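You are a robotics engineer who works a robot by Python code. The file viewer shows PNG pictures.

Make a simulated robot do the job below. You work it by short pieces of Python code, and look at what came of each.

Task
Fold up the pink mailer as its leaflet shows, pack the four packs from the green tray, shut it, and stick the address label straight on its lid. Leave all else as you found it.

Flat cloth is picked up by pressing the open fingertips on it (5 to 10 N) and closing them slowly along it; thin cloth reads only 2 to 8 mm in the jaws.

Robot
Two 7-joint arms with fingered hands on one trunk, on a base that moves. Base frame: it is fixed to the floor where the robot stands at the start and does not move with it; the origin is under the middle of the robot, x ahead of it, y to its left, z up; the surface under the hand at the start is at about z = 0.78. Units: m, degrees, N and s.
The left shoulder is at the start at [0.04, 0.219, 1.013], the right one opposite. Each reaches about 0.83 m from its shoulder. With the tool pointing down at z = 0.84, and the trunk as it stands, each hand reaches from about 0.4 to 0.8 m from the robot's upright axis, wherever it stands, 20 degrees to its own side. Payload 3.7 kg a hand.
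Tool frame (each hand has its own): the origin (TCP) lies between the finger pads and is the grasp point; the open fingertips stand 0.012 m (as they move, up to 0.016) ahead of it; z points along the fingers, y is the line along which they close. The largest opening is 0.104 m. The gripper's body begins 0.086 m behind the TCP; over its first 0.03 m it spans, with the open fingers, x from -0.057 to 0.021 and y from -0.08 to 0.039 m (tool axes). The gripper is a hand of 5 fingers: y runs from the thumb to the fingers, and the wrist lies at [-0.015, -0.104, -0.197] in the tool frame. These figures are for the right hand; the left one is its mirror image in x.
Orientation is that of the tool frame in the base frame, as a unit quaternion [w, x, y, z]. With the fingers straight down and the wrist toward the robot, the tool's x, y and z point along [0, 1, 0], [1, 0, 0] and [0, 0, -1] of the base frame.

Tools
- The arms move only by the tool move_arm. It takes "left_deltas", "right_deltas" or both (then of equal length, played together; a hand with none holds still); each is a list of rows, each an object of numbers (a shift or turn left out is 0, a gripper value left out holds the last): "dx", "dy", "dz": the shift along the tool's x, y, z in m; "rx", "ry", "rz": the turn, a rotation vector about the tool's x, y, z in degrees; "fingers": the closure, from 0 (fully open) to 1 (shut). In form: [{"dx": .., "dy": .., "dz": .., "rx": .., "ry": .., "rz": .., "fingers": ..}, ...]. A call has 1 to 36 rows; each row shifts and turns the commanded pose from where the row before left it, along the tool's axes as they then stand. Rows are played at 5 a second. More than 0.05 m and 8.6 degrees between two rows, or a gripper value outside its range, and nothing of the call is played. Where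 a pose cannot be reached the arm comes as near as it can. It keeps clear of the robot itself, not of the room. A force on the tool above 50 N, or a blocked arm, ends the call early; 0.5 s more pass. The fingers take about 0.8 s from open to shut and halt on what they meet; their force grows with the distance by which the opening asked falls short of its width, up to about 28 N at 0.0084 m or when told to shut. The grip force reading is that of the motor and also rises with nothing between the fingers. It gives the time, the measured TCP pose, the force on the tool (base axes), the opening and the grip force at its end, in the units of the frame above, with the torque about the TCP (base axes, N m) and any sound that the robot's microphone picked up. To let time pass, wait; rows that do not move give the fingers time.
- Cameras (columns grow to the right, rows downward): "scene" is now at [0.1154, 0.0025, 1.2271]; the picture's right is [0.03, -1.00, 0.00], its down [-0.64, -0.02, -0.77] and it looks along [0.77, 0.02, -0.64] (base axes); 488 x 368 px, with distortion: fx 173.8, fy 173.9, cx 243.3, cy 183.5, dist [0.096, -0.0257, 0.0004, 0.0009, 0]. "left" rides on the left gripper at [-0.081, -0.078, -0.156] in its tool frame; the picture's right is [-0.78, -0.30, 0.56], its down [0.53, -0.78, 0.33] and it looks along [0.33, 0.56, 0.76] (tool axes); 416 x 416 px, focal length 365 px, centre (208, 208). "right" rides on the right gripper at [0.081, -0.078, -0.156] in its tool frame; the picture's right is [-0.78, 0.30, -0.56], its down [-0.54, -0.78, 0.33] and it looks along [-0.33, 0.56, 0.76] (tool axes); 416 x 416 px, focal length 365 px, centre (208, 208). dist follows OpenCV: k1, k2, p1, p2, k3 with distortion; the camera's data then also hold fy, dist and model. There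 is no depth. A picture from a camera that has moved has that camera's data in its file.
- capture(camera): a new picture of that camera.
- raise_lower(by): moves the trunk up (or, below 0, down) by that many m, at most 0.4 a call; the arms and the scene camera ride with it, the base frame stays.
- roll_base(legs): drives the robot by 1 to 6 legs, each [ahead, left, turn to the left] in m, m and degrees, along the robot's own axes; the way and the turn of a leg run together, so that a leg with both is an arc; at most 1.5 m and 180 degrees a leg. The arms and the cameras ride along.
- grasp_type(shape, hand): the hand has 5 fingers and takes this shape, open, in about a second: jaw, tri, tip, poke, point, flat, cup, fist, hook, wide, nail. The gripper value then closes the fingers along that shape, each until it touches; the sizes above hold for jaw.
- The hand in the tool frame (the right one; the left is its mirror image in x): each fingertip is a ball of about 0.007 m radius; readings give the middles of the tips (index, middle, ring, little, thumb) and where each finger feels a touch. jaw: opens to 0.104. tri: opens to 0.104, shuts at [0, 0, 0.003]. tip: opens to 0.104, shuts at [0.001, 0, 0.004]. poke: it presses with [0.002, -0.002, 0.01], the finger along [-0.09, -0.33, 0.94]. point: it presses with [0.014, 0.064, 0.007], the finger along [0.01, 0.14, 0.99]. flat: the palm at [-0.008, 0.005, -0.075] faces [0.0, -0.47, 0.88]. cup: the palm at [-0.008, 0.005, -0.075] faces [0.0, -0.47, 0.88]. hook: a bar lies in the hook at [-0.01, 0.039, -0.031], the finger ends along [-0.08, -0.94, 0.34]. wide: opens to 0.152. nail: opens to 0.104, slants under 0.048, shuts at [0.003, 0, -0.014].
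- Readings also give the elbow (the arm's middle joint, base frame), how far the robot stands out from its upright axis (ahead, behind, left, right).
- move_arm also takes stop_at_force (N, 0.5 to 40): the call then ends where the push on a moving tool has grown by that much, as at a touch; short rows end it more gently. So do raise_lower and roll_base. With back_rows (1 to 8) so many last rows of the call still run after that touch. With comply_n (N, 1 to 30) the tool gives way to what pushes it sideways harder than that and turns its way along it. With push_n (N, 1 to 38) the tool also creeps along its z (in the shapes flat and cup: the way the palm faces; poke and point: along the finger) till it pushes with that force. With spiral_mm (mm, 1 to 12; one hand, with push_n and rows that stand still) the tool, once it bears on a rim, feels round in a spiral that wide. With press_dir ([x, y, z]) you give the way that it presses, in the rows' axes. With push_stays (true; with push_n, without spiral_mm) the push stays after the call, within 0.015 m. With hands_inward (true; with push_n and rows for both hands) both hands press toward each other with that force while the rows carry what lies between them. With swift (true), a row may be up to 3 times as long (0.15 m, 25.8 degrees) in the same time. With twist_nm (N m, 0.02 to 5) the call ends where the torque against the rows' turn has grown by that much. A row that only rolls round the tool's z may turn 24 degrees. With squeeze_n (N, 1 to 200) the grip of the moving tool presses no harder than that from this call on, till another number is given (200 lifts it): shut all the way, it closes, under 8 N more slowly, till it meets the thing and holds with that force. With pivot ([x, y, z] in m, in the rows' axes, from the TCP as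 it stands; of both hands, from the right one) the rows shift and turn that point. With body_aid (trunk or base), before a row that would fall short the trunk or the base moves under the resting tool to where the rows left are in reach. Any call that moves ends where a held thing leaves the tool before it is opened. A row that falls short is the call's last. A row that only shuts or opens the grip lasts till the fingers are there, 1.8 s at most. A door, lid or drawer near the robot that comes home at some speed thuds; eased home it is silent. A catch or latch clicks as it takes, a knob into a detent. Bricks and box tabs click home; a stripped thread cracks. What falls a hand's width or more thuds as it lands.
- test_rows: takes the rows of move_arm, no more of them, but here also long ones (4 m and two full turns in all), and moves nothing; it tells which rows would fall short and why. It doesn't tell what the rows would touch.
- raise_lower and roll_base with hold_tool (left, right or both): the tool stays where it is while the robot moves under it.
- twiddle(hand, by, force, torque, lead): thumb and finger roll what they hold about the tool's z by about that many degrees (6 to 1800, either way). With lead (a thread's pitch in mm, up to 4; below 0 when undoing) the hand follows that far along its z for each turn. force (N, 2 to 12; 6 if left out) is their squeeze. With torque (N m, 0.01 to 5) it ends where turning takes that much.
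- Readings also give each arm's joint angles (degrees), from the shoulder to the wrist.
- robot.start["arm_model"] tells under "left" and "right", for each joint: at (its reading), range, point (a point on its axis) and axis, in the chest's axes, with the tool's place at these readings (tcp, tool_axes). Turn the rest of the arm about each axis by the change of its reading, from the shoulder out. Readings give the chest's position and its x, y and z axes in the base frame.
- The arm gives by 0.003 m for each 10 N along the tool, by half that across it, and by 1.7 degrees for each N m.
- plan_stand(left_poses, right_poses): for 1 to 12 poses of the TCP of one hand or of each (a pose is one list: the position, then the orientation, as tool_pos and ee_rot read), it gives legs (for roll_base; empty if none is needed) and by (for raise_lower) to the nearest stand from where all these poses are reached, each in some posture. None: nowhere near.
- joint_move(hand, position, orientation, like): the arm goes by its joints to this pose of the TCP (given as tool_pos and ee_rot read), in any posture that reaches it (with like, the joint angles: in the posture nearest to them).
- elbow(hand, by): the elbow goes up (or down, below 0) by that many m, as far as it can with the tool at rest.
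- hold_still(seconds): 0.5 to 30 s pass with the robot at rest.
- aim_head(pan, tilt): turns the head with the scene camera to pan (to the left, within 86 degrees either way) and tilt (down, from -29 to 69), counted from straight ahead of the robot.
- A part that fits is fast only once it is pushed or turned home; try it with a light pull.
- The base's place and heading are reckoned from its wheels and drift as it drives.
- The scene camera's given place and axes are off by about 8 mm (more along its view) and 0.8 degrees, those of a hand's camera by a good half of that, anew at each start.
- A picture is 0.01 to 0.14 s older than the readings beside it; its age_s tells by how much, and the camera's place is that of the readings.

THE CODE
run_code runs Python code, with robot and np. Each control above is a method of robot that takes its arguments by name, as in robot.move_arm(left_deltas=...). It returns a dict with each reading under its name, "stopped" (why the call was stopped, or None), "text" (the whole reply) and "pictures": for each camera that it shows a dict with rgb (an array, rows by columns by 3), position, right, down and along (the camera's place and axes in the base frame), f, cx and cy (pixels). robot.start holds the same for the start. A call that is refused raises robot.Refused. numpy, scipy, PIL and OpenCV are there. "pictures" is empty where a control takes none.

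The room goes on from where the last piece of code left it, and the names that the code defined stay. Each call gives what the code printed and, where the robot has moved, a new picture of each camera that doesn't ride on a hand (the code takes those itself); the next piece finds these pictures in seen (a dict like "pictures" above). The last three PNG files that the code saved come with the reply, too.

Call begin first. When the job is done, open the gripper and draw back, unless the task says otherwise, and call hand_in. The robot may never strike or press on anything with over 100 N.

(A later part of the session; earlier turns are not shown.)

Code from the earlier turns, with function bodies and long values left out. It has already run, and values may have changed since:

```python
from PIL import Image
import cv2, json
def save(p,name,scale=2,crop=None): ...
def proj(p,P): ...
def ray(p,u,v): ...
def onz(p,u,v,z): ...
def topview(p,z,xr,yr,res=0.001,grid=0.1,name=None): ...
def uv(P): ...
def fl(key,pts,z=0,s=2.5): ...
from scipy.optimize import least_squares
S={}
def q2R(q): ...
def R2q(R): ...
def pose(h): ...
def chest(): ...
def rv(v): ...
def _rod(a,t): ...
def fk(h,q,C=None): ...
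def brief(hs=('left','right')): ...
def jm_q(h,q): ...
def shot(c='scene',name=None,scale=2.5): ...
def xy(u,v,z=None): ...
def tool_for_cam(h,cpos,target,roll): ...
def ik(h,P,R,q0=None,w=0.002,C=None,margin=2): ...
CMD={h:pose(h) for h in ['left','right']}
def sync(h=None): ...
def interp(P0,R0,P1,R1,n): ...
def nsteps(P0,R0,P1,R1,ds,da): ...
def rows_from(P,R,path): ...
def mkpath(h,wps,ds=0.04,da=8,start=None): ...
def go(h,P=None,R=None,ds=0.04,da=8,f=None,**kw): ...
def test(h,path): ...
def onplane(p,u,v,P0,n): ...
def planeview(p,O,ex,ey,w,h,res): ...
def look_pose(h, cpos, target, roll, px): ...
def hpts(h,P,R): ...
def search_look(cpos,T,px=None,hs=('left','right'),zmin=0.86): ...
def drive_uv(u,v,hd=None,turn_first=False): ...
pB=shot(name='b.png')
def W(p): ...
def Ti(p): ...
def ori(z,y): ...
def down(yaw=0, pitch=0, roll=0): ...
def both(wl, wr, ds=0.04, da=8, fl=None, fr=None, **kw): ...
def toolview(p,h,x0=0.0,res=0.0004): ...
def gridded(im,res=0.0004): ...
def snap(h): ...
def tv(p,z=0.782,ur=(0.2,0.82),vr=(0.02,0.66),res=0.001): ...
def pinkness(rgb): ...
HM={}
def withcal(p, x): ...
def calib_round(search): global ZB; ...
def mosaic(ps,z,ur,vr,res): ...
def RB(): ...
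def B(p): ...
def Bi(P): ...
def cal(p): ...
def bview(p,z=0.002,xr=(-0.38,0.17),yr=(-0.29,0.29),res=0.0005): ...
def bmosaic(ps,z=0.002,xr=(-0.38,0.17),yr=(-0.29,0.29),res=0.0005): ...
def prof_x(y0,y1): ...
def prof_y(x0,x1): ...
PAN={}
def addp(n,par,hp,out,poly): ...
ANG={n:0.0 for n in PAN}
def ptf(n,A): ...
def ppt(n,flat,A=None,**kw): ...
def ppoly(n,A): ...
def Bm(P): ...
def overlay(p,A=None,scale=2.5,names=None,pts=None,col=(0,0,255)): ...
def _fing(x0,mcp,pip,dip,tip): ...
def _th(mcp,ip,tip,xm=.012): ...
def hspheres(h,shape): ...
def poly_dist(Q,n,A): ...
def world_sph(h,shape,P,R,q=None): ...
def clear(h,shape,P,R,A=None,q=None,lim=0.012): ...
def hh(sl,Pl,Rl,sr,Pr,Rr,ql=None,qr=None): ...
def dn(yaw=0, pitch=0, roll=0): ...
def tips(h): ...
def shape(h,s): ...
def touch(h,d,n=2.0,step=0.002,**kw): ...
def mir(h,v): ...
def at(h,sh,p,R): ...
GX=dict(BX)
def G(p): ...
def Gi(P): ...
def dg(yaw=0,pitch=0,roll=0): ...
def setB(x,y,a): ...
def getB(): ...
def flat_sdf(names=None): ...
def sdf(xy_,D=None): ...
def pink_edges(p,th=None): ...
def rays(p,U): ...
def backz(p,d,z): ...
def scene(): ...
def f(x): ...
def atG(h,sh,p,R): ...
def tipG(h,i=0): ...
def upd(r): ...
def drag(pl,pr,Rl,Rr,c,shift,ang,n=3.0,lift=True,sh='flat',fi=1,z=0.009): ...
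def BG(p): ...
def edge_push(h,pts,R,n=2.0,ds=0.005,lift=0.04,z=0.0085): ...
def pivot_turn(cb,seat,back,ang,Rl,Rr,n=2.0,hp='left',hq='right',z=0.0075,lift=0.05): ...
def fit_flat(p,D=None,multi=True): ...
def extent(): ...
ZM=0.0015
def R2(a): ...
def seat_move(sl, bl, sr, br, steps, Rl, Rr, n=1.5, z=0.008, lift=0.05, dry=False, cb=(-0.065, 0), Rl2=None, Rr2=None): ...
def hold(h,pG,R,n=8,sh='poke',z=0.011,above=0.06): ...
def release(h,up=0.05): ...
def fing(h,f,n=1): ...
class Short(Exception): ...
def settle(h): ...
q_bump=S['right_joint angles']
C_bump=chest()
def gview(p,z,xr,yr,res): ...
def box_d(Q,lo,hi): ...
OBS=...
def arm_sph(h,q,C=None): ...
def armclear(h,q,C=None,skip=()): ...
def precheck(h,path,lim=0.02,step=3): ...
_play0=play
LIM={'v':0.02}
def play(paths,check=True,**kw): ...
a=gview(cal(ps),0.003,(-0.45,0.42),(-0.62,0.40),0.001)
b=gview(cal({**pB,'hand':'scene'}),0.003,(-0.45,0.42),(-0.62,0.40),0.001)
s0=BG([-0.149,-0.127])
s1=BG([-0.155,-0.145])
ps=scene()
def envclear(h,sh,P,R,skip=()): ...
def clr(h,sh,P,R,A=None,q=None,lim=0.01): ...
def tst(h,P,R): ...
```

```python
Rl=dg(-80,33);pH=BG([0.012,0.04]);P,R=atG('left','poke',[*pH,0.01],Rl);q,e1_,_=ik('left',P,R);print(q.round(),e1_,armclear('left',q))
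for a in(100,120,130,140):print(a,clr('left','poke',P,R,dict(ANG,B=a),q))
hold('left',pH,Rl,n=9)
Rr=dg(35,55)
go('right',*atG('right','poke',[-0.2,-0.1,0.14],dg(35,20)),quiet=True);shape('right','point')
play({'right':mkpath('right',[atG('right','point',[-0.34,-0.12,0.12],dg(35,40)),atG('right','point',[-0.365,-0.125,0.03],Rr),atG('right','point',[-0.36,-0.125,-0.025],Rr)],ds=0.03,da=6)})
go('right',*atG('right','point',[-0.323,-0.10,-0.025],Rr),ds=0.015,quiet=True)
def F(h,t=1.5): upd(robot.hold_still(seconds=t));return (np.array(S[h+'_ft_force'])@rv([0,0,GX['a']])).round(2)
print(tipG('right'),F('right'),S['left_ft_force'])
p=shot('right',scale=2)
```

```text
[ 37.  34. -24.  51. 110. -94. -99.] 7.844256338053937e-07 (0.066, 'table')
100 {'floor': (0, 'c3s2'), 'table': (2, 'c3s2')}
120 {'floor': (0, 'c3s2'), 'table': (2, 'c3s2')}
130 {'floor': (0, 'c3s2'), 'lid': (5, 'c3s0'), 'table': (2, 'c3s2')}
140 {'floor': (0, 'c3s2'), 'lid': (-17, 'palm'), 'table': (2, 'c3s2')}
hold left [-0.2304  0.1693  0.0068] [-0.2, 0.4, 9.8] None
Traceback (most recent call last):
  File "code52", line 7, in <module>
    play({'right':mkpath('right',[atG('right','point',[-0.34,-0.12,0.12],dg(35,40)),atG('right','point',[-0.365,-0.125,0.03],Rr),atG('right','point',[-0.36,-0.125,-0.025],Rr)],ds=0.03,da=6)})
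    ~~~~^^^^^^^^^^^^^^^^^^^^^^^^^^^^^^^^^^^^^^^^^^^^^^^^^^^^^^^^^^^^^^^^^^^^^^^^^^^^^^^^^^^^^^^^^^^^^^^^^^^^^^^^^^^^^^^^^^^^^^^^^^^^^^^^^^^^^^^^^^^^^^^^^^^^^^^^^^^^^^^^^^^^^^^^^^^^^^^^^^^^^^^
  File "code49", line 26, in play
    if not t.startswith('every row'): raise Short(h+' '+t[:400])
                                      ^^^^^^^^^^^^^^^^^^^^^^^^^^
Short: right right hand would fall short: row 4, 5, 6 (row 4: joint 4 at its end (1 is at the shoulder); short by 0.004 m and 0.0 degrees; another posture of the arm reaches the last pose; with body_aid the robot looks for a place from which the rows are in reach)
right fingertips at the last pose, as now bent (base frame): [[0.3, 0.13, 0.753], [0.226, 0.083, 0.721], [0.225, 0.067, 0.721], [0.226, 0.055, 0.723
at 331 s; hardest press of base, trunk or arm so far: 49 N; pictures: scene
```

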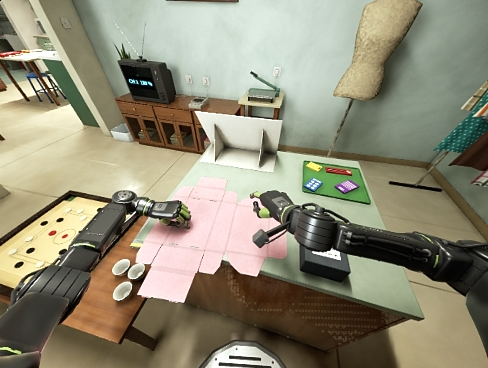

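```python
def pathclr(h,sh,path,A=None,step=2,lim=0.01):
    w={}
    for i in list(range(0,len(path),step))+[len(path)-1]:
        for k,v in clr(h,sh,*path[i],A,lim=lim).items():
            if k not in w or v[0]<w[k][0]: w[k]=(*v,i)
    return w
pa=mkpath('right',[atG('right','point',[-0.22,-0.08,0.06],dg(35,15)),atG('right','point',[-0.355,-0.10,0.035],dg(35,30)),atG('right','point',[-0.36,-0.115,-0.0],dg(35,45)),atG('right','point',[-0.36,-0.125,-0.025],Rr)],ds=0.03,da=6)
print(pathclr('right','point',pa),precheck('right',pa)[0],test('right',pa)[:200])
```

```text
{} (0.062, 'disp', 5) every row is in reach
right fingertips at the last pose, as now bent (base frame): [[0.3, 0.129, 0.753], [0.227, 0.082, 0.721], [0.225, 0.066, 0.721], [0.226, 0.054, 0.723], [0.26, 0.122, 0.739]]
at 331 s; hardest press of base, trunk or arm so far: 49 N; pictures: scene
```

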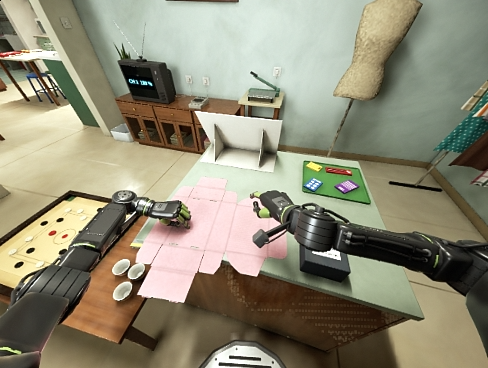

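```python
def F(h,t=1.5): upd(robot.hold_still(seconds=t));return (np.array(S[h+'_ft_force'])@rv([0,0,GX['a']])).round(2)
play({'right':pa},quiet=True)
go('right',*atG('right','point',[-0.323,-0.10,-0.025],Rr),ds=0.015,quiet=True)
print(tipG('right'),F('right'),S['left_ft_force'])
for z in [0.0,0.02,0.04]:
    go('right',*atG('right','point',[-0.322,-0.095,z],Rr),ds=0.006,quiet=True);print(tipG('right'),F('right'),S['left_ft_force'],S.get('right_touch'))
p=shot('right',scale=2);ps=scene();save(ps,'s.png',3,crop=(100,140,400,340))
```

```text
[-0.3245 -0.1012 -0.0317] [-0.1  -0.66  0.2 ] [-0.8, -3.7, 9.6]
[-0.3258 -0.0959 -0.0071] [-0.03  0.41 -0.1 ] [-2.1, 0.6, 9.9] [[0.0128, 0.0682, -0.0171], None, None, None, None]
[-0.3242 -0.0966  0.0146] [-1.2   0.13 -0.5 ] [-1.6, -2.1, 9.4] [[0.0123, 0.0682, -0.0157], None, None, None, None]
[-0.3254 -0.0966  0.0344] [-0.82 -0.69 -1.2 ] [-0.7, -1.9, 9.3] [[0.0145, 0.0684, -0.0131], None, None, None, None]
at 347 s; hardest press of base, trunk or arm so far: 49 N; pictures: scene, right.png, s.png
```

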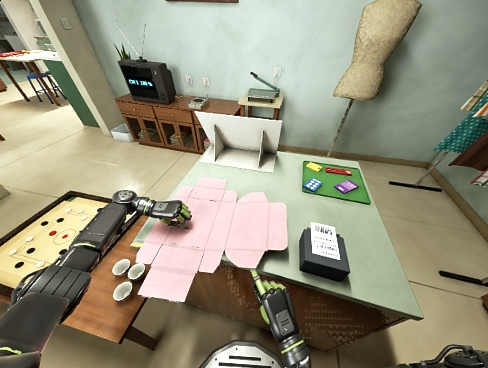

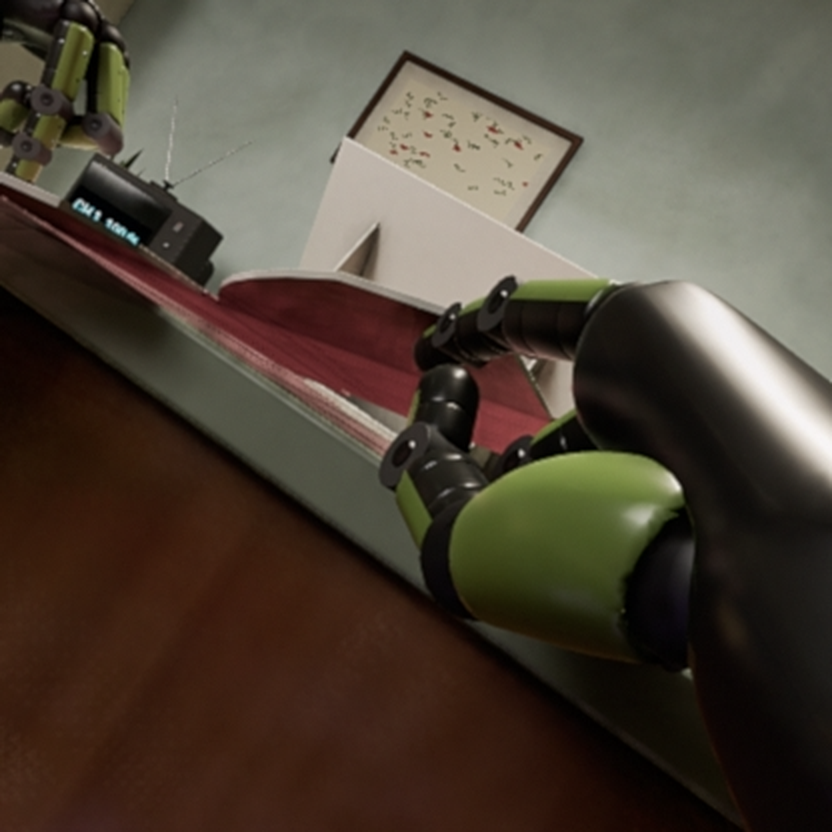

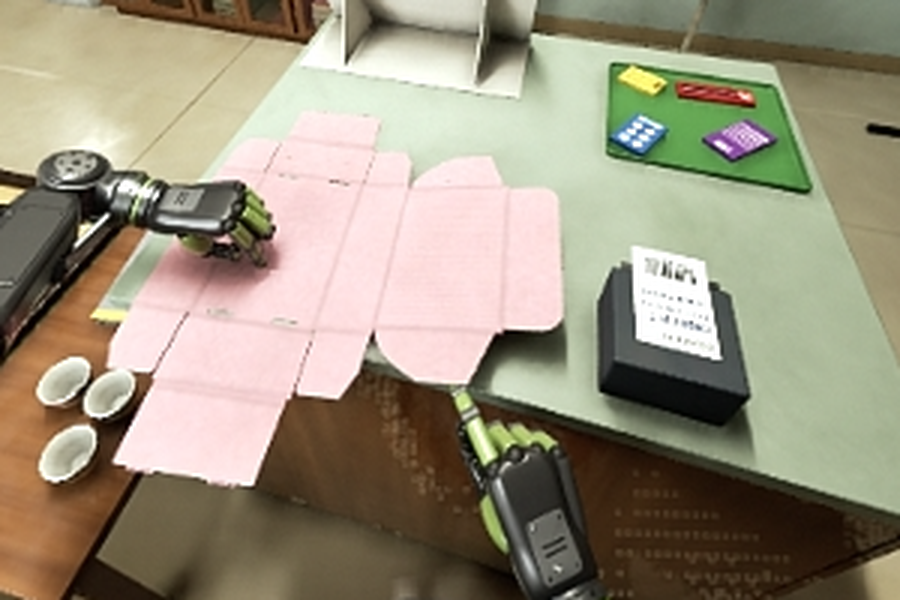

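```python
pa=mkpath('right',[atG('right','point',p_,R_) for p_,R_ in [([-0.305,-0.09,0.044],Rr),([-0.27,-0.08,0.053],dg(38,52)),([-0.23,-0.06,0.062],dg(42,48))]],ds=0.008,da=3)
w={}
for P,R in pa:
    for k,v in envclear('right','point',P,R).items():
        if k not in w or v[0]<w[k][0]: w[k]=v
print(w,precheck('right',pa)[0])
if min(v[0] for v in w.values())>4:
    play({'right':pa},quiet=True);print(tipG('right'),F('right'),S['left_ft_force'],S.get('right_touch'))
p=shot('right',scale=2);ps=scene();save(ps,'s.png',3,crop=(100,140,400,340))
```

```text
{'table': (14, 'c0s1'), 'disp': (27, 'palm')} (0.042, 'disp', 11)
[-0.233  -0.0623  0.0567] [-0.6  -1.04 -2.  ] [-0.3, -0.6, 9.9] [[0.0165, 0.0595, -0.0443], None, None, None, None]
at 352 s; hardest press of base, trunk or arm so far: 49 N; pictures: scene, right.png, s.png
```

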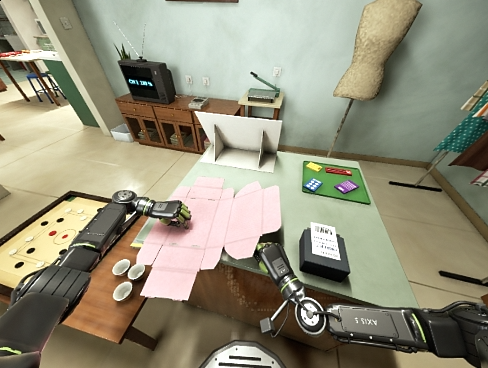

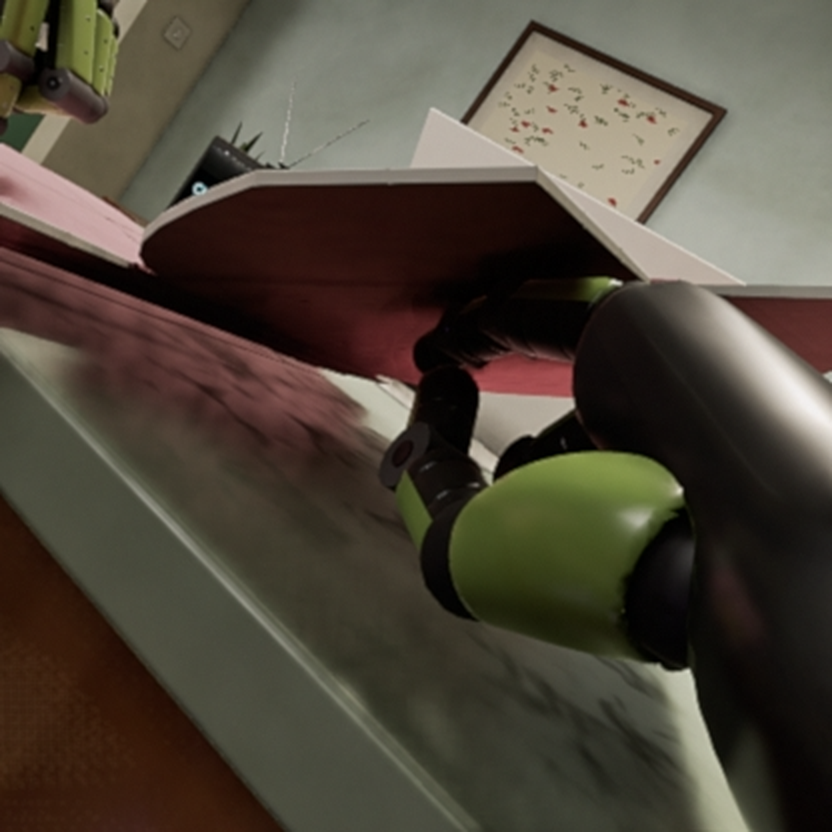

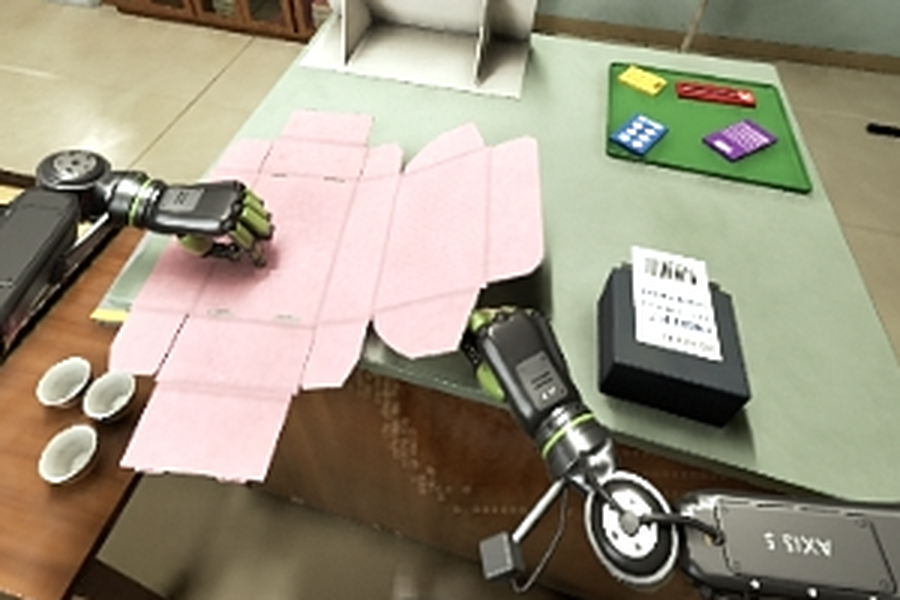

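```python
def repress(h,n,rows=6):
    sync(h);R=CMD[h][1];pd=[float(v) for v in R.T@[0,0,-1]]
    play({h:[CMD[h]]*rows},push_n=n,press_dir=pd,push_stays=True,quiet=True);print('hold',h,tipG(h),S[h+'_ft_force'])
def fitpts(obs,free,A=None,pose_free=True,prior=0.02):
    # obs: (picture, panel, flat xy, pixel uv)
    A=dict(ANG if A is None else A);b0=getB();a0=np.array([A[k] for k in free])
    def f(x):
        A2=dict(A,**dict(zip(free,x[3:])));setB(*(x[:3] if pose_free else b0))
        e=[(proj(p,Bm(ppt(n,[*fl_,ZM],A2)))-np.array(u))*(2 if p.get('dist') is not None else 1) for p,n,fl_,u in obs]
        return np.r_[np.concatenate(e),(x[3:]-a0)*prior,(x[:3]-b0)*[30,30,0.1]]
    s=least_squares(f,np.r_[b0,a0],x_scale=[.001,.001,.3]+[1]*len(free),loss='soft_l1');e=f(s.x)
    A.update(dict(zip(free,s.x[3:])));print('pose',getB().round(4).tolist(),{k:round(A[k],1) for k in free},'res',np.hypot(*e[:2*len(obs)].reshape(-1,2).T).round(1));return A
repress('left',14)
print(F('right'))
ps=scene()
def ov(p,A=None,crop=(100,140,400,340),scale=4,name='o.png',**kw):
    im=overlay(cal(p),A,scale=scale,**kw)
    if crop: im=im[int(crop[1]*scale):int(crop[3]*scale),int(crop[0]*scale):int(crop[2]*scale)]
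    Image.fromarray(im).save(name)
ov(ps,dict(ANG,B=22,lid=8,wL=10))
```

```text
hold left [-0.2329  0.1727  0.0082] [-1.9, -2.0, 13.3]
[-0.03 -0.85 -1.  ]
at 355 s; hardest press of base, trunk or arm so far: 49 N; pictures: scene, o.png
```

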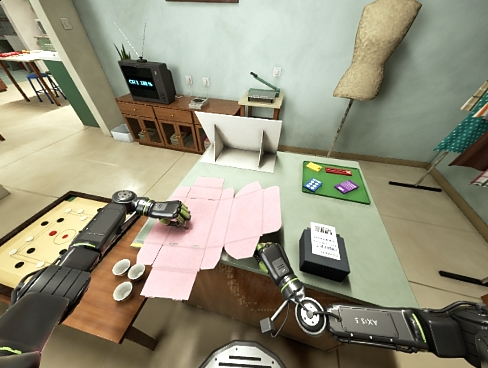

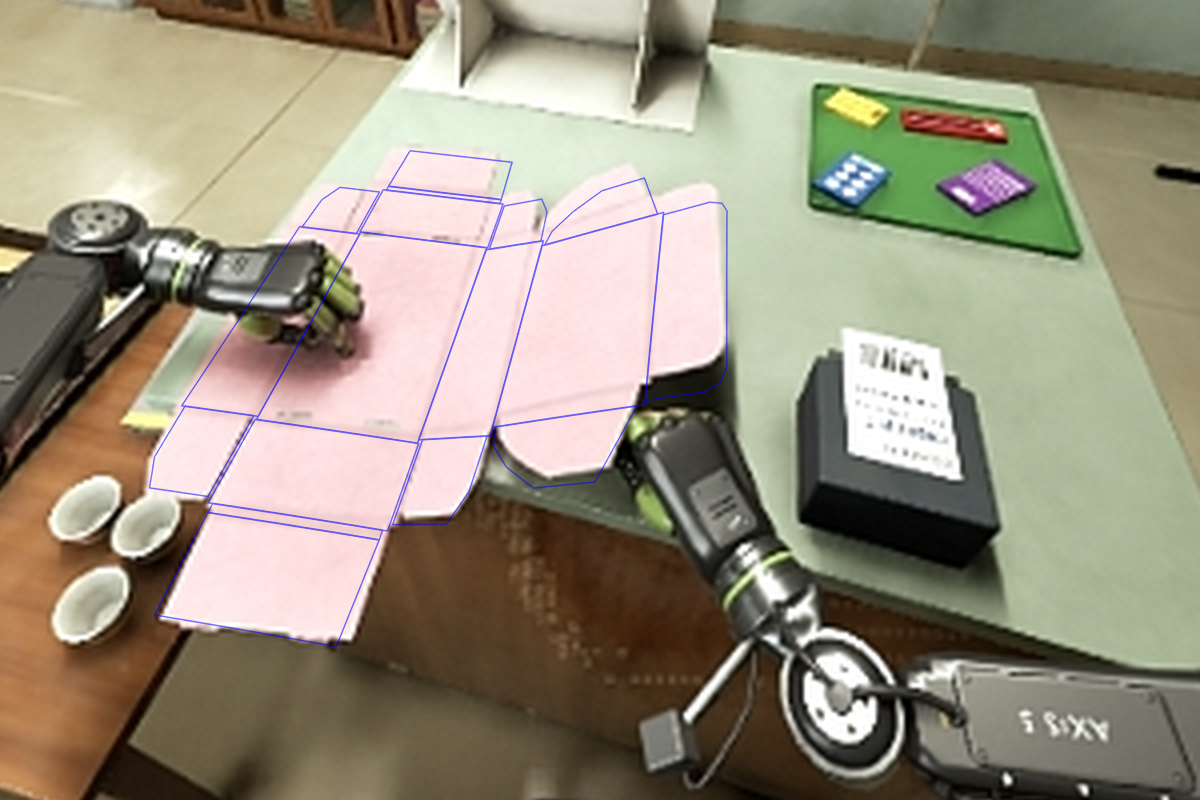

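```python
b=getB();setB(b[0]+0.003,b[1]+0.004,b[2]+2.8)
def wallpt(n,s,lat,th,off=-0.0085,A=None):
    # tip centre (box frame) at distance s from the hinge of panel n, lat along the hinge axis, off along the inner normal
    p=PAN[n];fl_=p['hp']+p['out']*s+np.abs(p['ax'])*lat+[0,0,off];A=dict(ANG if A is None else A);A[n]=th;return ppt(n,fl_,A)
print(Bi(tips('right')[0]))
wp=[(35,.135,.055,44,47),(50,.115,.05,47,45),(65,.09,.045,50,42),(80,.07,.04,52,40),(90,.06,.04,54,38)]
pa=mkpath('right',[at('right','point',wallpt('B',s,l,th)+[0,0,0.004],dg(yw,pt)) for th,s,l,yw,pt in wp],ds=0.008,da=3)
print(len(pa),pathclr('right','point',pa,dict(ANG,B=170)),precheck('right',pa)[0])
play({'right':pa},quiet=True);print(Bi(tips('right')[0]),F('right'),S['left_ft_force'],S.get('right_touch'))
ps=scene();ov(ps,dict(ANG,B=90),crop=(100,100,400,340))
```

```text
[-0.2159508   0.0763909   0.05686787]
21 {'disp': (28, 'palm', 0)} (0.026, 'disp', 20)
[-0.08167248  0.04061924  0.07211616] [-0.2  -2.91  8.1 ] [-1.1, -0.1, 12.3] [[0.0181, 0.0712, 0.0026], None, None, None, None]
at 361 s; hardest press of base, trunk or arm so far: 49 N; pictures: scene, o.png
```

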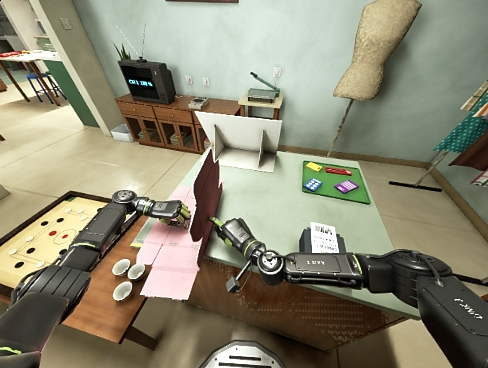

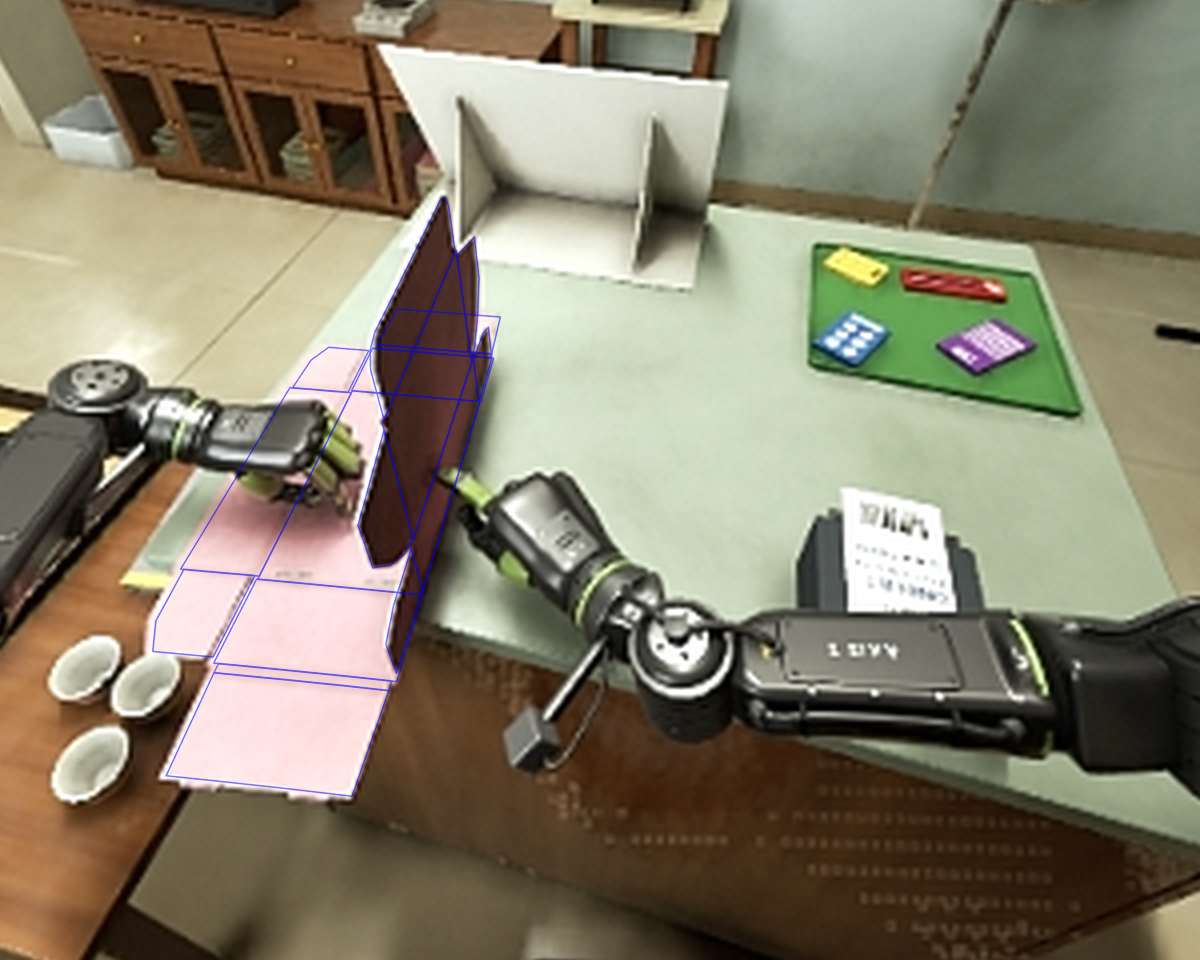

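```python
Rr=dg(54,38)
for x in [-0.09,-0.11,-0.15]:
    go('right',*at('right','point',[x,0.04,0.072 if x>-0.1 else 0.06],Rr),ds=0.008,quiet=True);print(Bi(tips('right')[0]).round(4),F('right'),S.get('right_touch'))
ps=scene();ov(ps,dict(ANG,B=65),crop=(100,100,400,340))
```

```text
[-0.0944  0.0416  0.0739] [ 1.07 -2.6   5.1 ] [[0.0193, 0.0668, 0.0053], None, None, None, None]
Traceback (most recent call last):
  File "code58", line 4, in <module>
    go('right',*at('right','point',[x,0.04,0.072 if x>-0.1 else 0.06],Rr),ds=0.008,quiet=True);print(Bi(tips('right')[0]).round(4),F('right'),S.get('right_touch'))
    ~~^^^^^^^^^^^^^^^^^^^^^^^^^^^^^^^^^^^^^^^^^^^^^^^^^^^^^^^^^^^^^^^^^^^^^^^^^^^^^^^^^^^^^^^^
  File "code14", line 41, in go
    return play({h:mkpath(h,[(P,R)],ds,da)},fingers=None if f is None else {h:f},**kw)
  File "code49", line 24, in play
    if w[0]<min(LIM['v'],now-0.004): raise Short(f'precheck {h} {w}')
                                     ^^^^^^^^^^^^^^^^^^^^^^^^^^^^^^^^
Short: precheck right (0.018, 'disp', 2)
at 364 s; hardest press of base, trunk or arm so far: 49 N; pictures: scene
```

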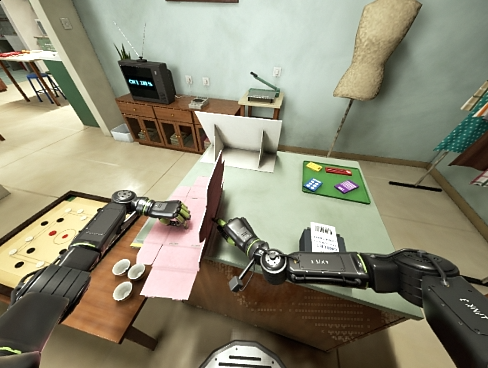

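```python
Rr=dg(50,26)
for x,z in [(-0.1,0.08),(-0.12,0.08),(-0.15,0.07),(-0.19,0.06)]:
    go('right',*at('right','point',[x,0.04,z],Rr),ds=0.008,da=4,quiet=True);print(Bi(tips('right')[0]).round(4),F('right'),S.get('right_touch'),armclear('right',S['right_joint angles']))
ps=scene();ov(ps,dict(ANG,B=60),crop=(100,100,400,340))
```

```text
[-0.1052  0.0467  0.0713] [ 0.47 -1.11 -1.3 ] [[0.0175, 0.0687, 0.0054], None, None, None, None] (0.076, 'disp')
[-0.1204  0.0413  0.0764] [ 0.12 -0.7   0.2 ] [[0.0193, 0.0655, -0.0173], None, None, None, None] (0.075, 'disp')
[-0.1535  0.042   0.0644] [-0.63  0.63  0.1 ] None (0.061, 'disp')
[-0.1935  0.0419  0.0566] [-0.47  0.48 -0.7 ] None (0.033, 'disp')
at 375 s; hardest press of base, trunk or arm so far: 49 N; pictures: scene, o.png
```

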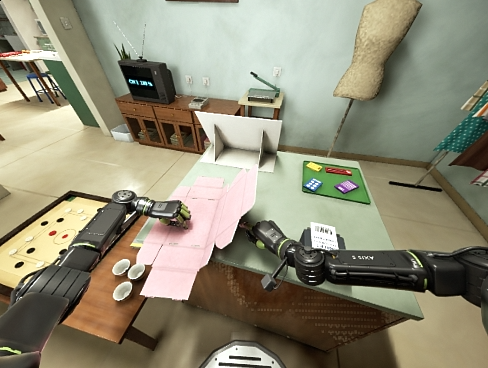

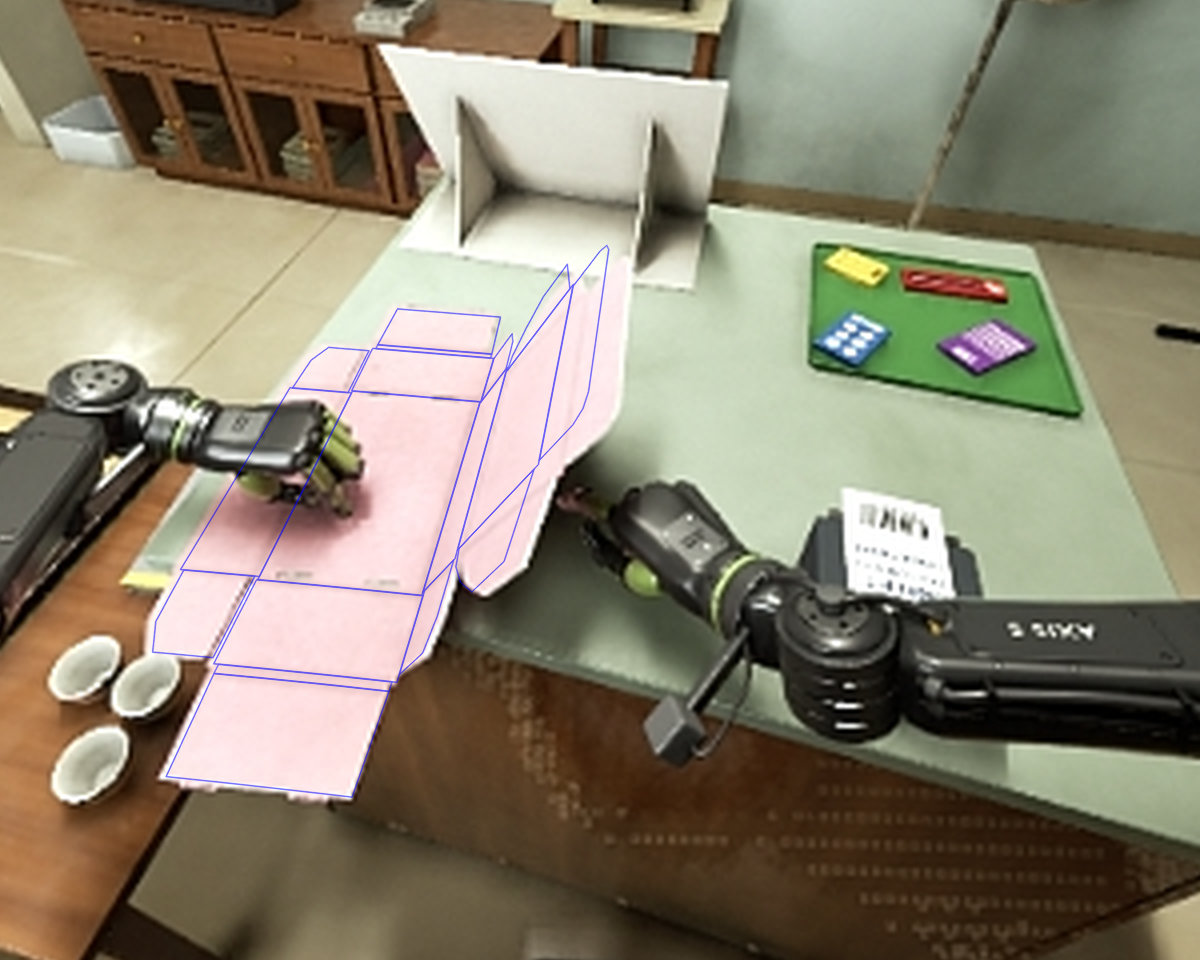

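```python
Rr=dg(52,30)
def arc(h,sh,n,s,lat,ths,R,off=-0.0085,dz=0.0,A=None):
    return [at(h,sh,wallpt(n,s,lat,th,off,A)+[0,0,dz],R) for th in ths]
pa=mkpath('right',[at('right','point',[-0.15,0.04,0.04],Rr)]+arc('right','point','B',0.054,0.04,range(58,129,5),Rr,dz=0.004),ds=0.008,da=3)
print(len(pa),pathclr('right','point',pa,dict(ANG,B=170)),precheck('right',pa)[0])
play({'right':pa},quiet=True);print(Bi(tips('right')[0]),F('right'),S['left_ft_force'],S.get('right_touch'))
ps=scene();ov(ps,dict(ANG,B=128),crop=(100,100,400,340),name='o1.png',scale=3)
pa=mkpath('right',arc('right','point','B',0.056,0.04,range(120,69,-10),Rr,dz=0.006),ds=0.01,da=3)
play({'right':pa},quiet=True);print(Bi(tips('right')[0]),F('right'),S['left_ft_force'],S.get('right_touch'))
ps=scene();ov(ps,dict(ANG,B=90),crop=(100,100,400,340),name='o2.png',scale=3)
```

```text
26 {'disp': (22, 'wrist', 4)} (0.021, 'disp', 5)
[-0.05038716  0.04027761  0.05439376] [ 0.6  -1.49  2.1 ] [-4.3, -0.4, 16.6] [[0.0191, 0.0685, 0.0044], None, None, None, None]
[-0.10407138  0.04418119  0.05292054] [ 0.41  0.35 -0.7 ] [-2.8, -0.4, 13.6] None
at 385 s; hardest press of base, trunk or arm so far: 49 N; pictures: scene, o1.png, o2.png
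```

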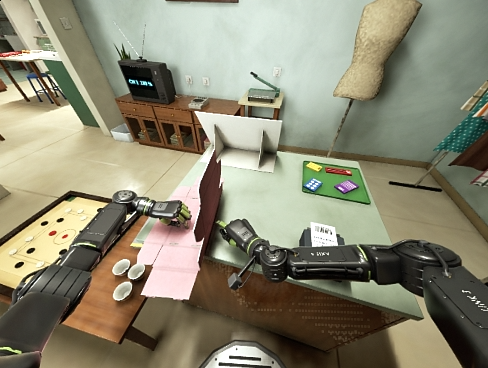

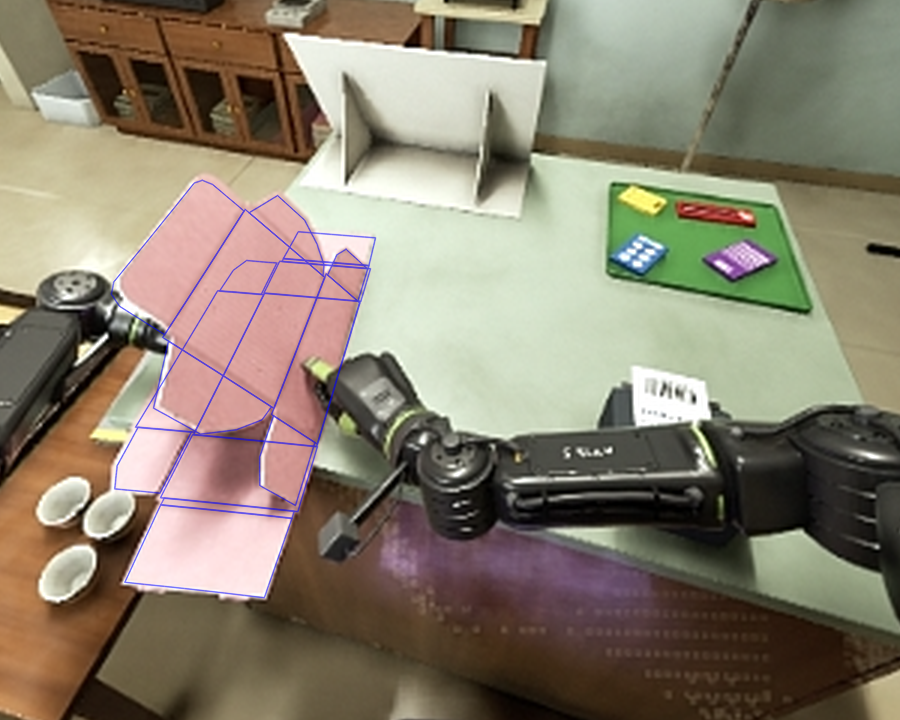

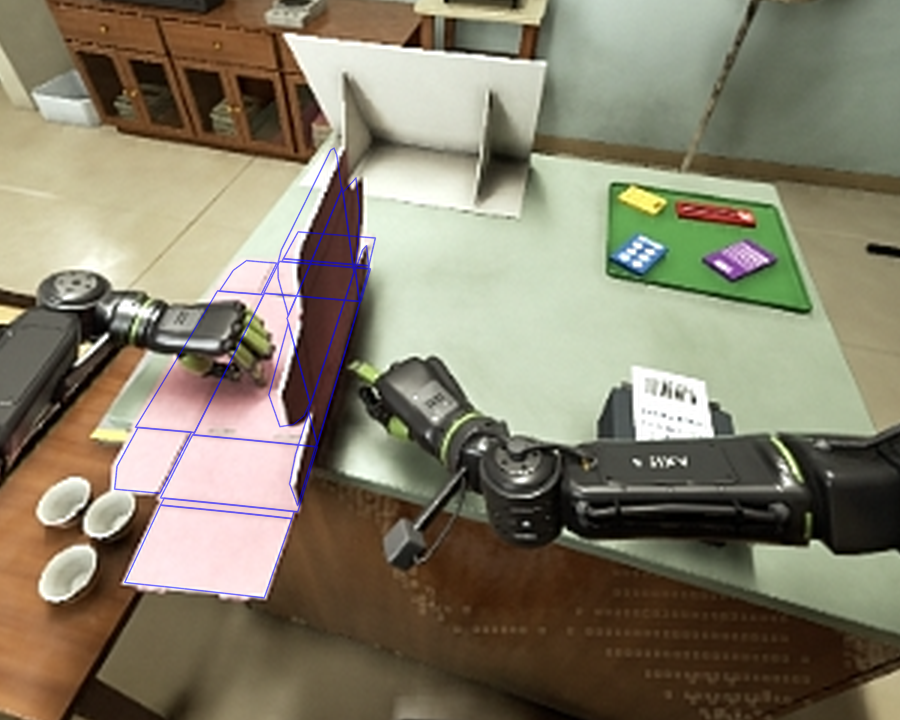

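```python
pa=mkpath('right',arc('right','point','B',0.055,0.04,list(range(85,136,5))+[138],Rr,dz=0.004),ds=0.008,da=3)
play({'right':pa},quiet=True);print(Bi(tips('right')[0]),F('right'),S['left_ft_force'],S.get('right_touch'))
ps=scene();ov(ps,dict(ANG,B=136),crop=(100,100,400,340),name='o1.png',scale=3)
pa=mkpath('right',arc('right','point','B',0.056,0.04,range(130,69,-10),Rr,dz=0.006),ds=0.01,da=3)
play({'right':pa},quiet=True);print(Bi(tips('right')[0]),F('right'),S['left_ft_force'],S.get('right_touch'))
ps=scene();ov(ps,dict(ANG,B=90),crop=(100,100,400,340),name='o2.png',scale=3)
```

```text
[-0.0446167   0.04179323  0.05003224] [ 0.97 -5.16  2.7 ] [-2.4, -1.5, 14.4] [[0.0179, 0.0684, 0.0044], None, None, None, None]
[-0.10464148  0.04241302  0.05317003] [0.29 0.41 0.1 ] [-2.3, -0.9, 13.9] None
at 393 s; hardest press of base, trunk or arm so far: 49 N; pictures: scene, o1.png, o2.png
```

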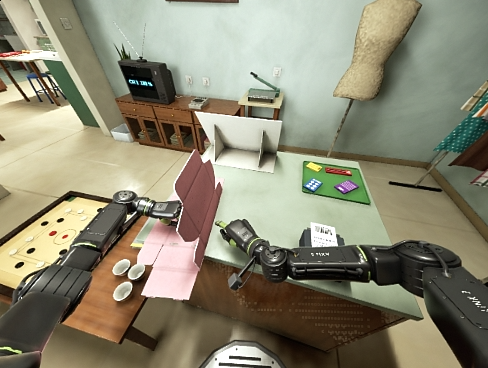

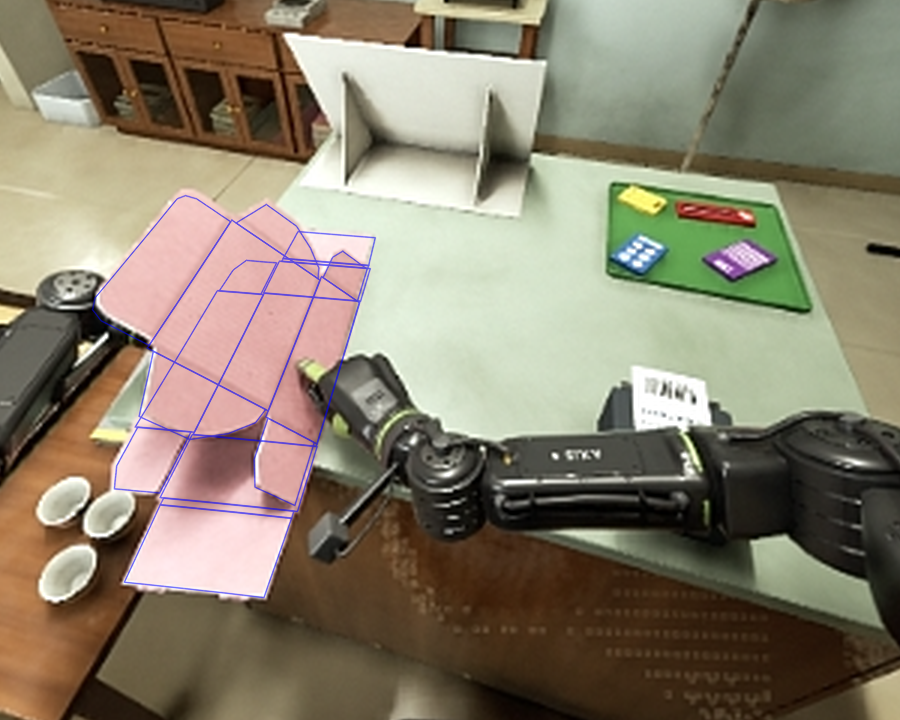

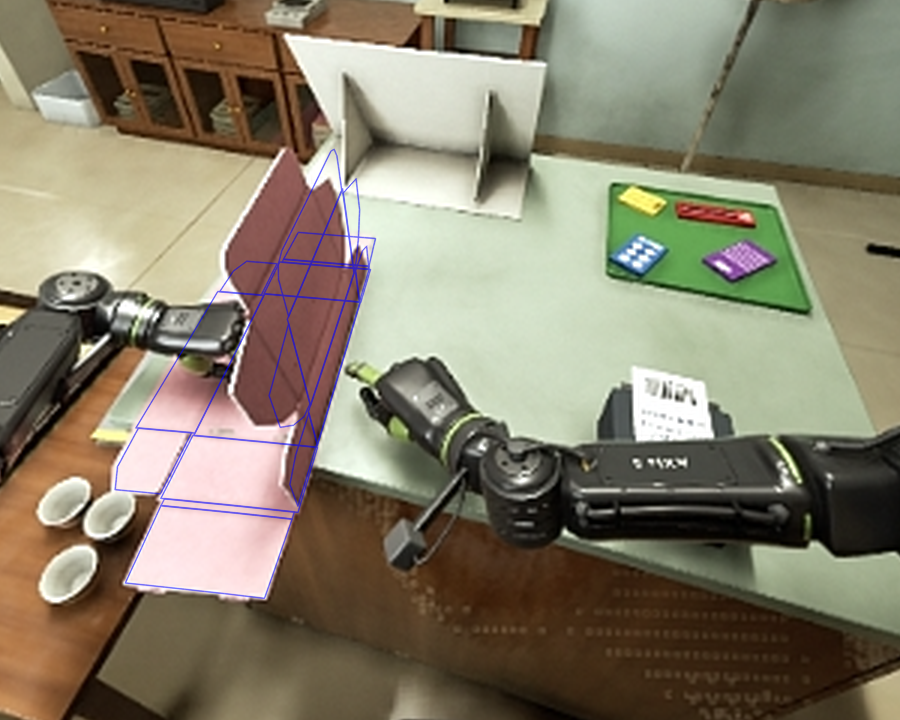

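```python
def sil_fit(p,free,A=None,pose_free=True,names=None,th=0.025,show=False):
    # fit model to pink/maroon silhouette by rendering; occluders (dark) ignored
    A=dict(ANG if A is None else A);q=cal(p);sc=3
    rgb=cv2.resize(p['rgb'],None,fx=sc,fy=sc,interpolation=cv2.INTER_CUBIC).astype(float)
    k=(rgb[...,0]-rgb[...,1])/(rgb[...,0]+rgb[...,1]+16);bg=rgb[...,2]/(rgb[...,1]+1);g=rgb.mean(2)
    fg=(k>th)&(bg>0.9)&(g>45);unk=((g<75)&~fg)|((rgb[...,1]>rgb[...,2]*1.45)&(k<0))
    if p['hand']!='scene': unk|=cv2.resize(HM[p['hand']],None,fx=sc,fy=sc)>0
    w=(~unk).astype(np.float32);tgt=fg.astype(np.float32);b0=getB()
    def render(x):
        A2=dict(A,**dict(zip(free,x[3:])));setB(*(x[:3] if pose_free else b0));m=np.zeros(tgt.shape,np.uint8)
        for n in names or PAN:
            P=Bm(ppoly(n,A2));P=np.vstack([np.linspace(P[i],P[(i+1)%len(P)],4,endpoint=False) for i in range(len(P))]);U=(proj(q,P)+.5)*sc-.5
            U=U[np.isfinite(U).all(1)]
            if len(U)>2: cv2.fillPoly(m,[(U.clip(-3000,4000)*16).astype(np.int32)],255,cv2.LINE_AA,4)
        return m.astype(np.float32)/255
    x=np.r_[b0,[A[k] for k in free]];near=cv2.dilate(render(x),np.ones((61,61)))>0;w*=near
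    cost=lambda x:float((abs(render(x)-tgt)*w).sum())
    st=np.r_[np.array([.004,.004,1.5])*pose_free,np.full(len(free),6.)];c=cost(x)
    for it in range(5):
        for rep in range(6):
            imp=False
            for i in np.nonzero(st)[0]:
                for sg in(1,-1):
                    y=x.copy();y[i]+=sg*st[i];cy=cost(y)
                    if cy<c-1: x,c,imp=y,cy,True;break
            if not imp:break
        st/=2
    render(x);A.update(dict(zip(free,x[3:])));print('pose',getB().round(4).tolist(),{k:round(float(A[k]),1) for k in free},int(c));return A
ANG['B']=103
A=sil_fit(ps,['B','lid','wL','tuck'])
upd(robot.hold_still(seconds=10));ps=scene()
A=sil_fit(ps,['B','lid','wL','tuck'],A);ov(ps,A,crop=(100,100,400,340),name='o2.png',scale=3)
```

```text
pose [-0.1891, 0.1667, 98.3977] {'B': 103.0, 'lid': 0.0, 'wL': 0.0, 'tuck': -13.1} 6183
pose [-0.1891, 0.167, 98.3977] {'B': 103.0, 'lid': 0.0, 'wL': 0.0, 'tuck': -13.1} 6253
at 403 s; hardest press of base, trunk or arm so far: 49 N; pictures: scene, o2.png
```

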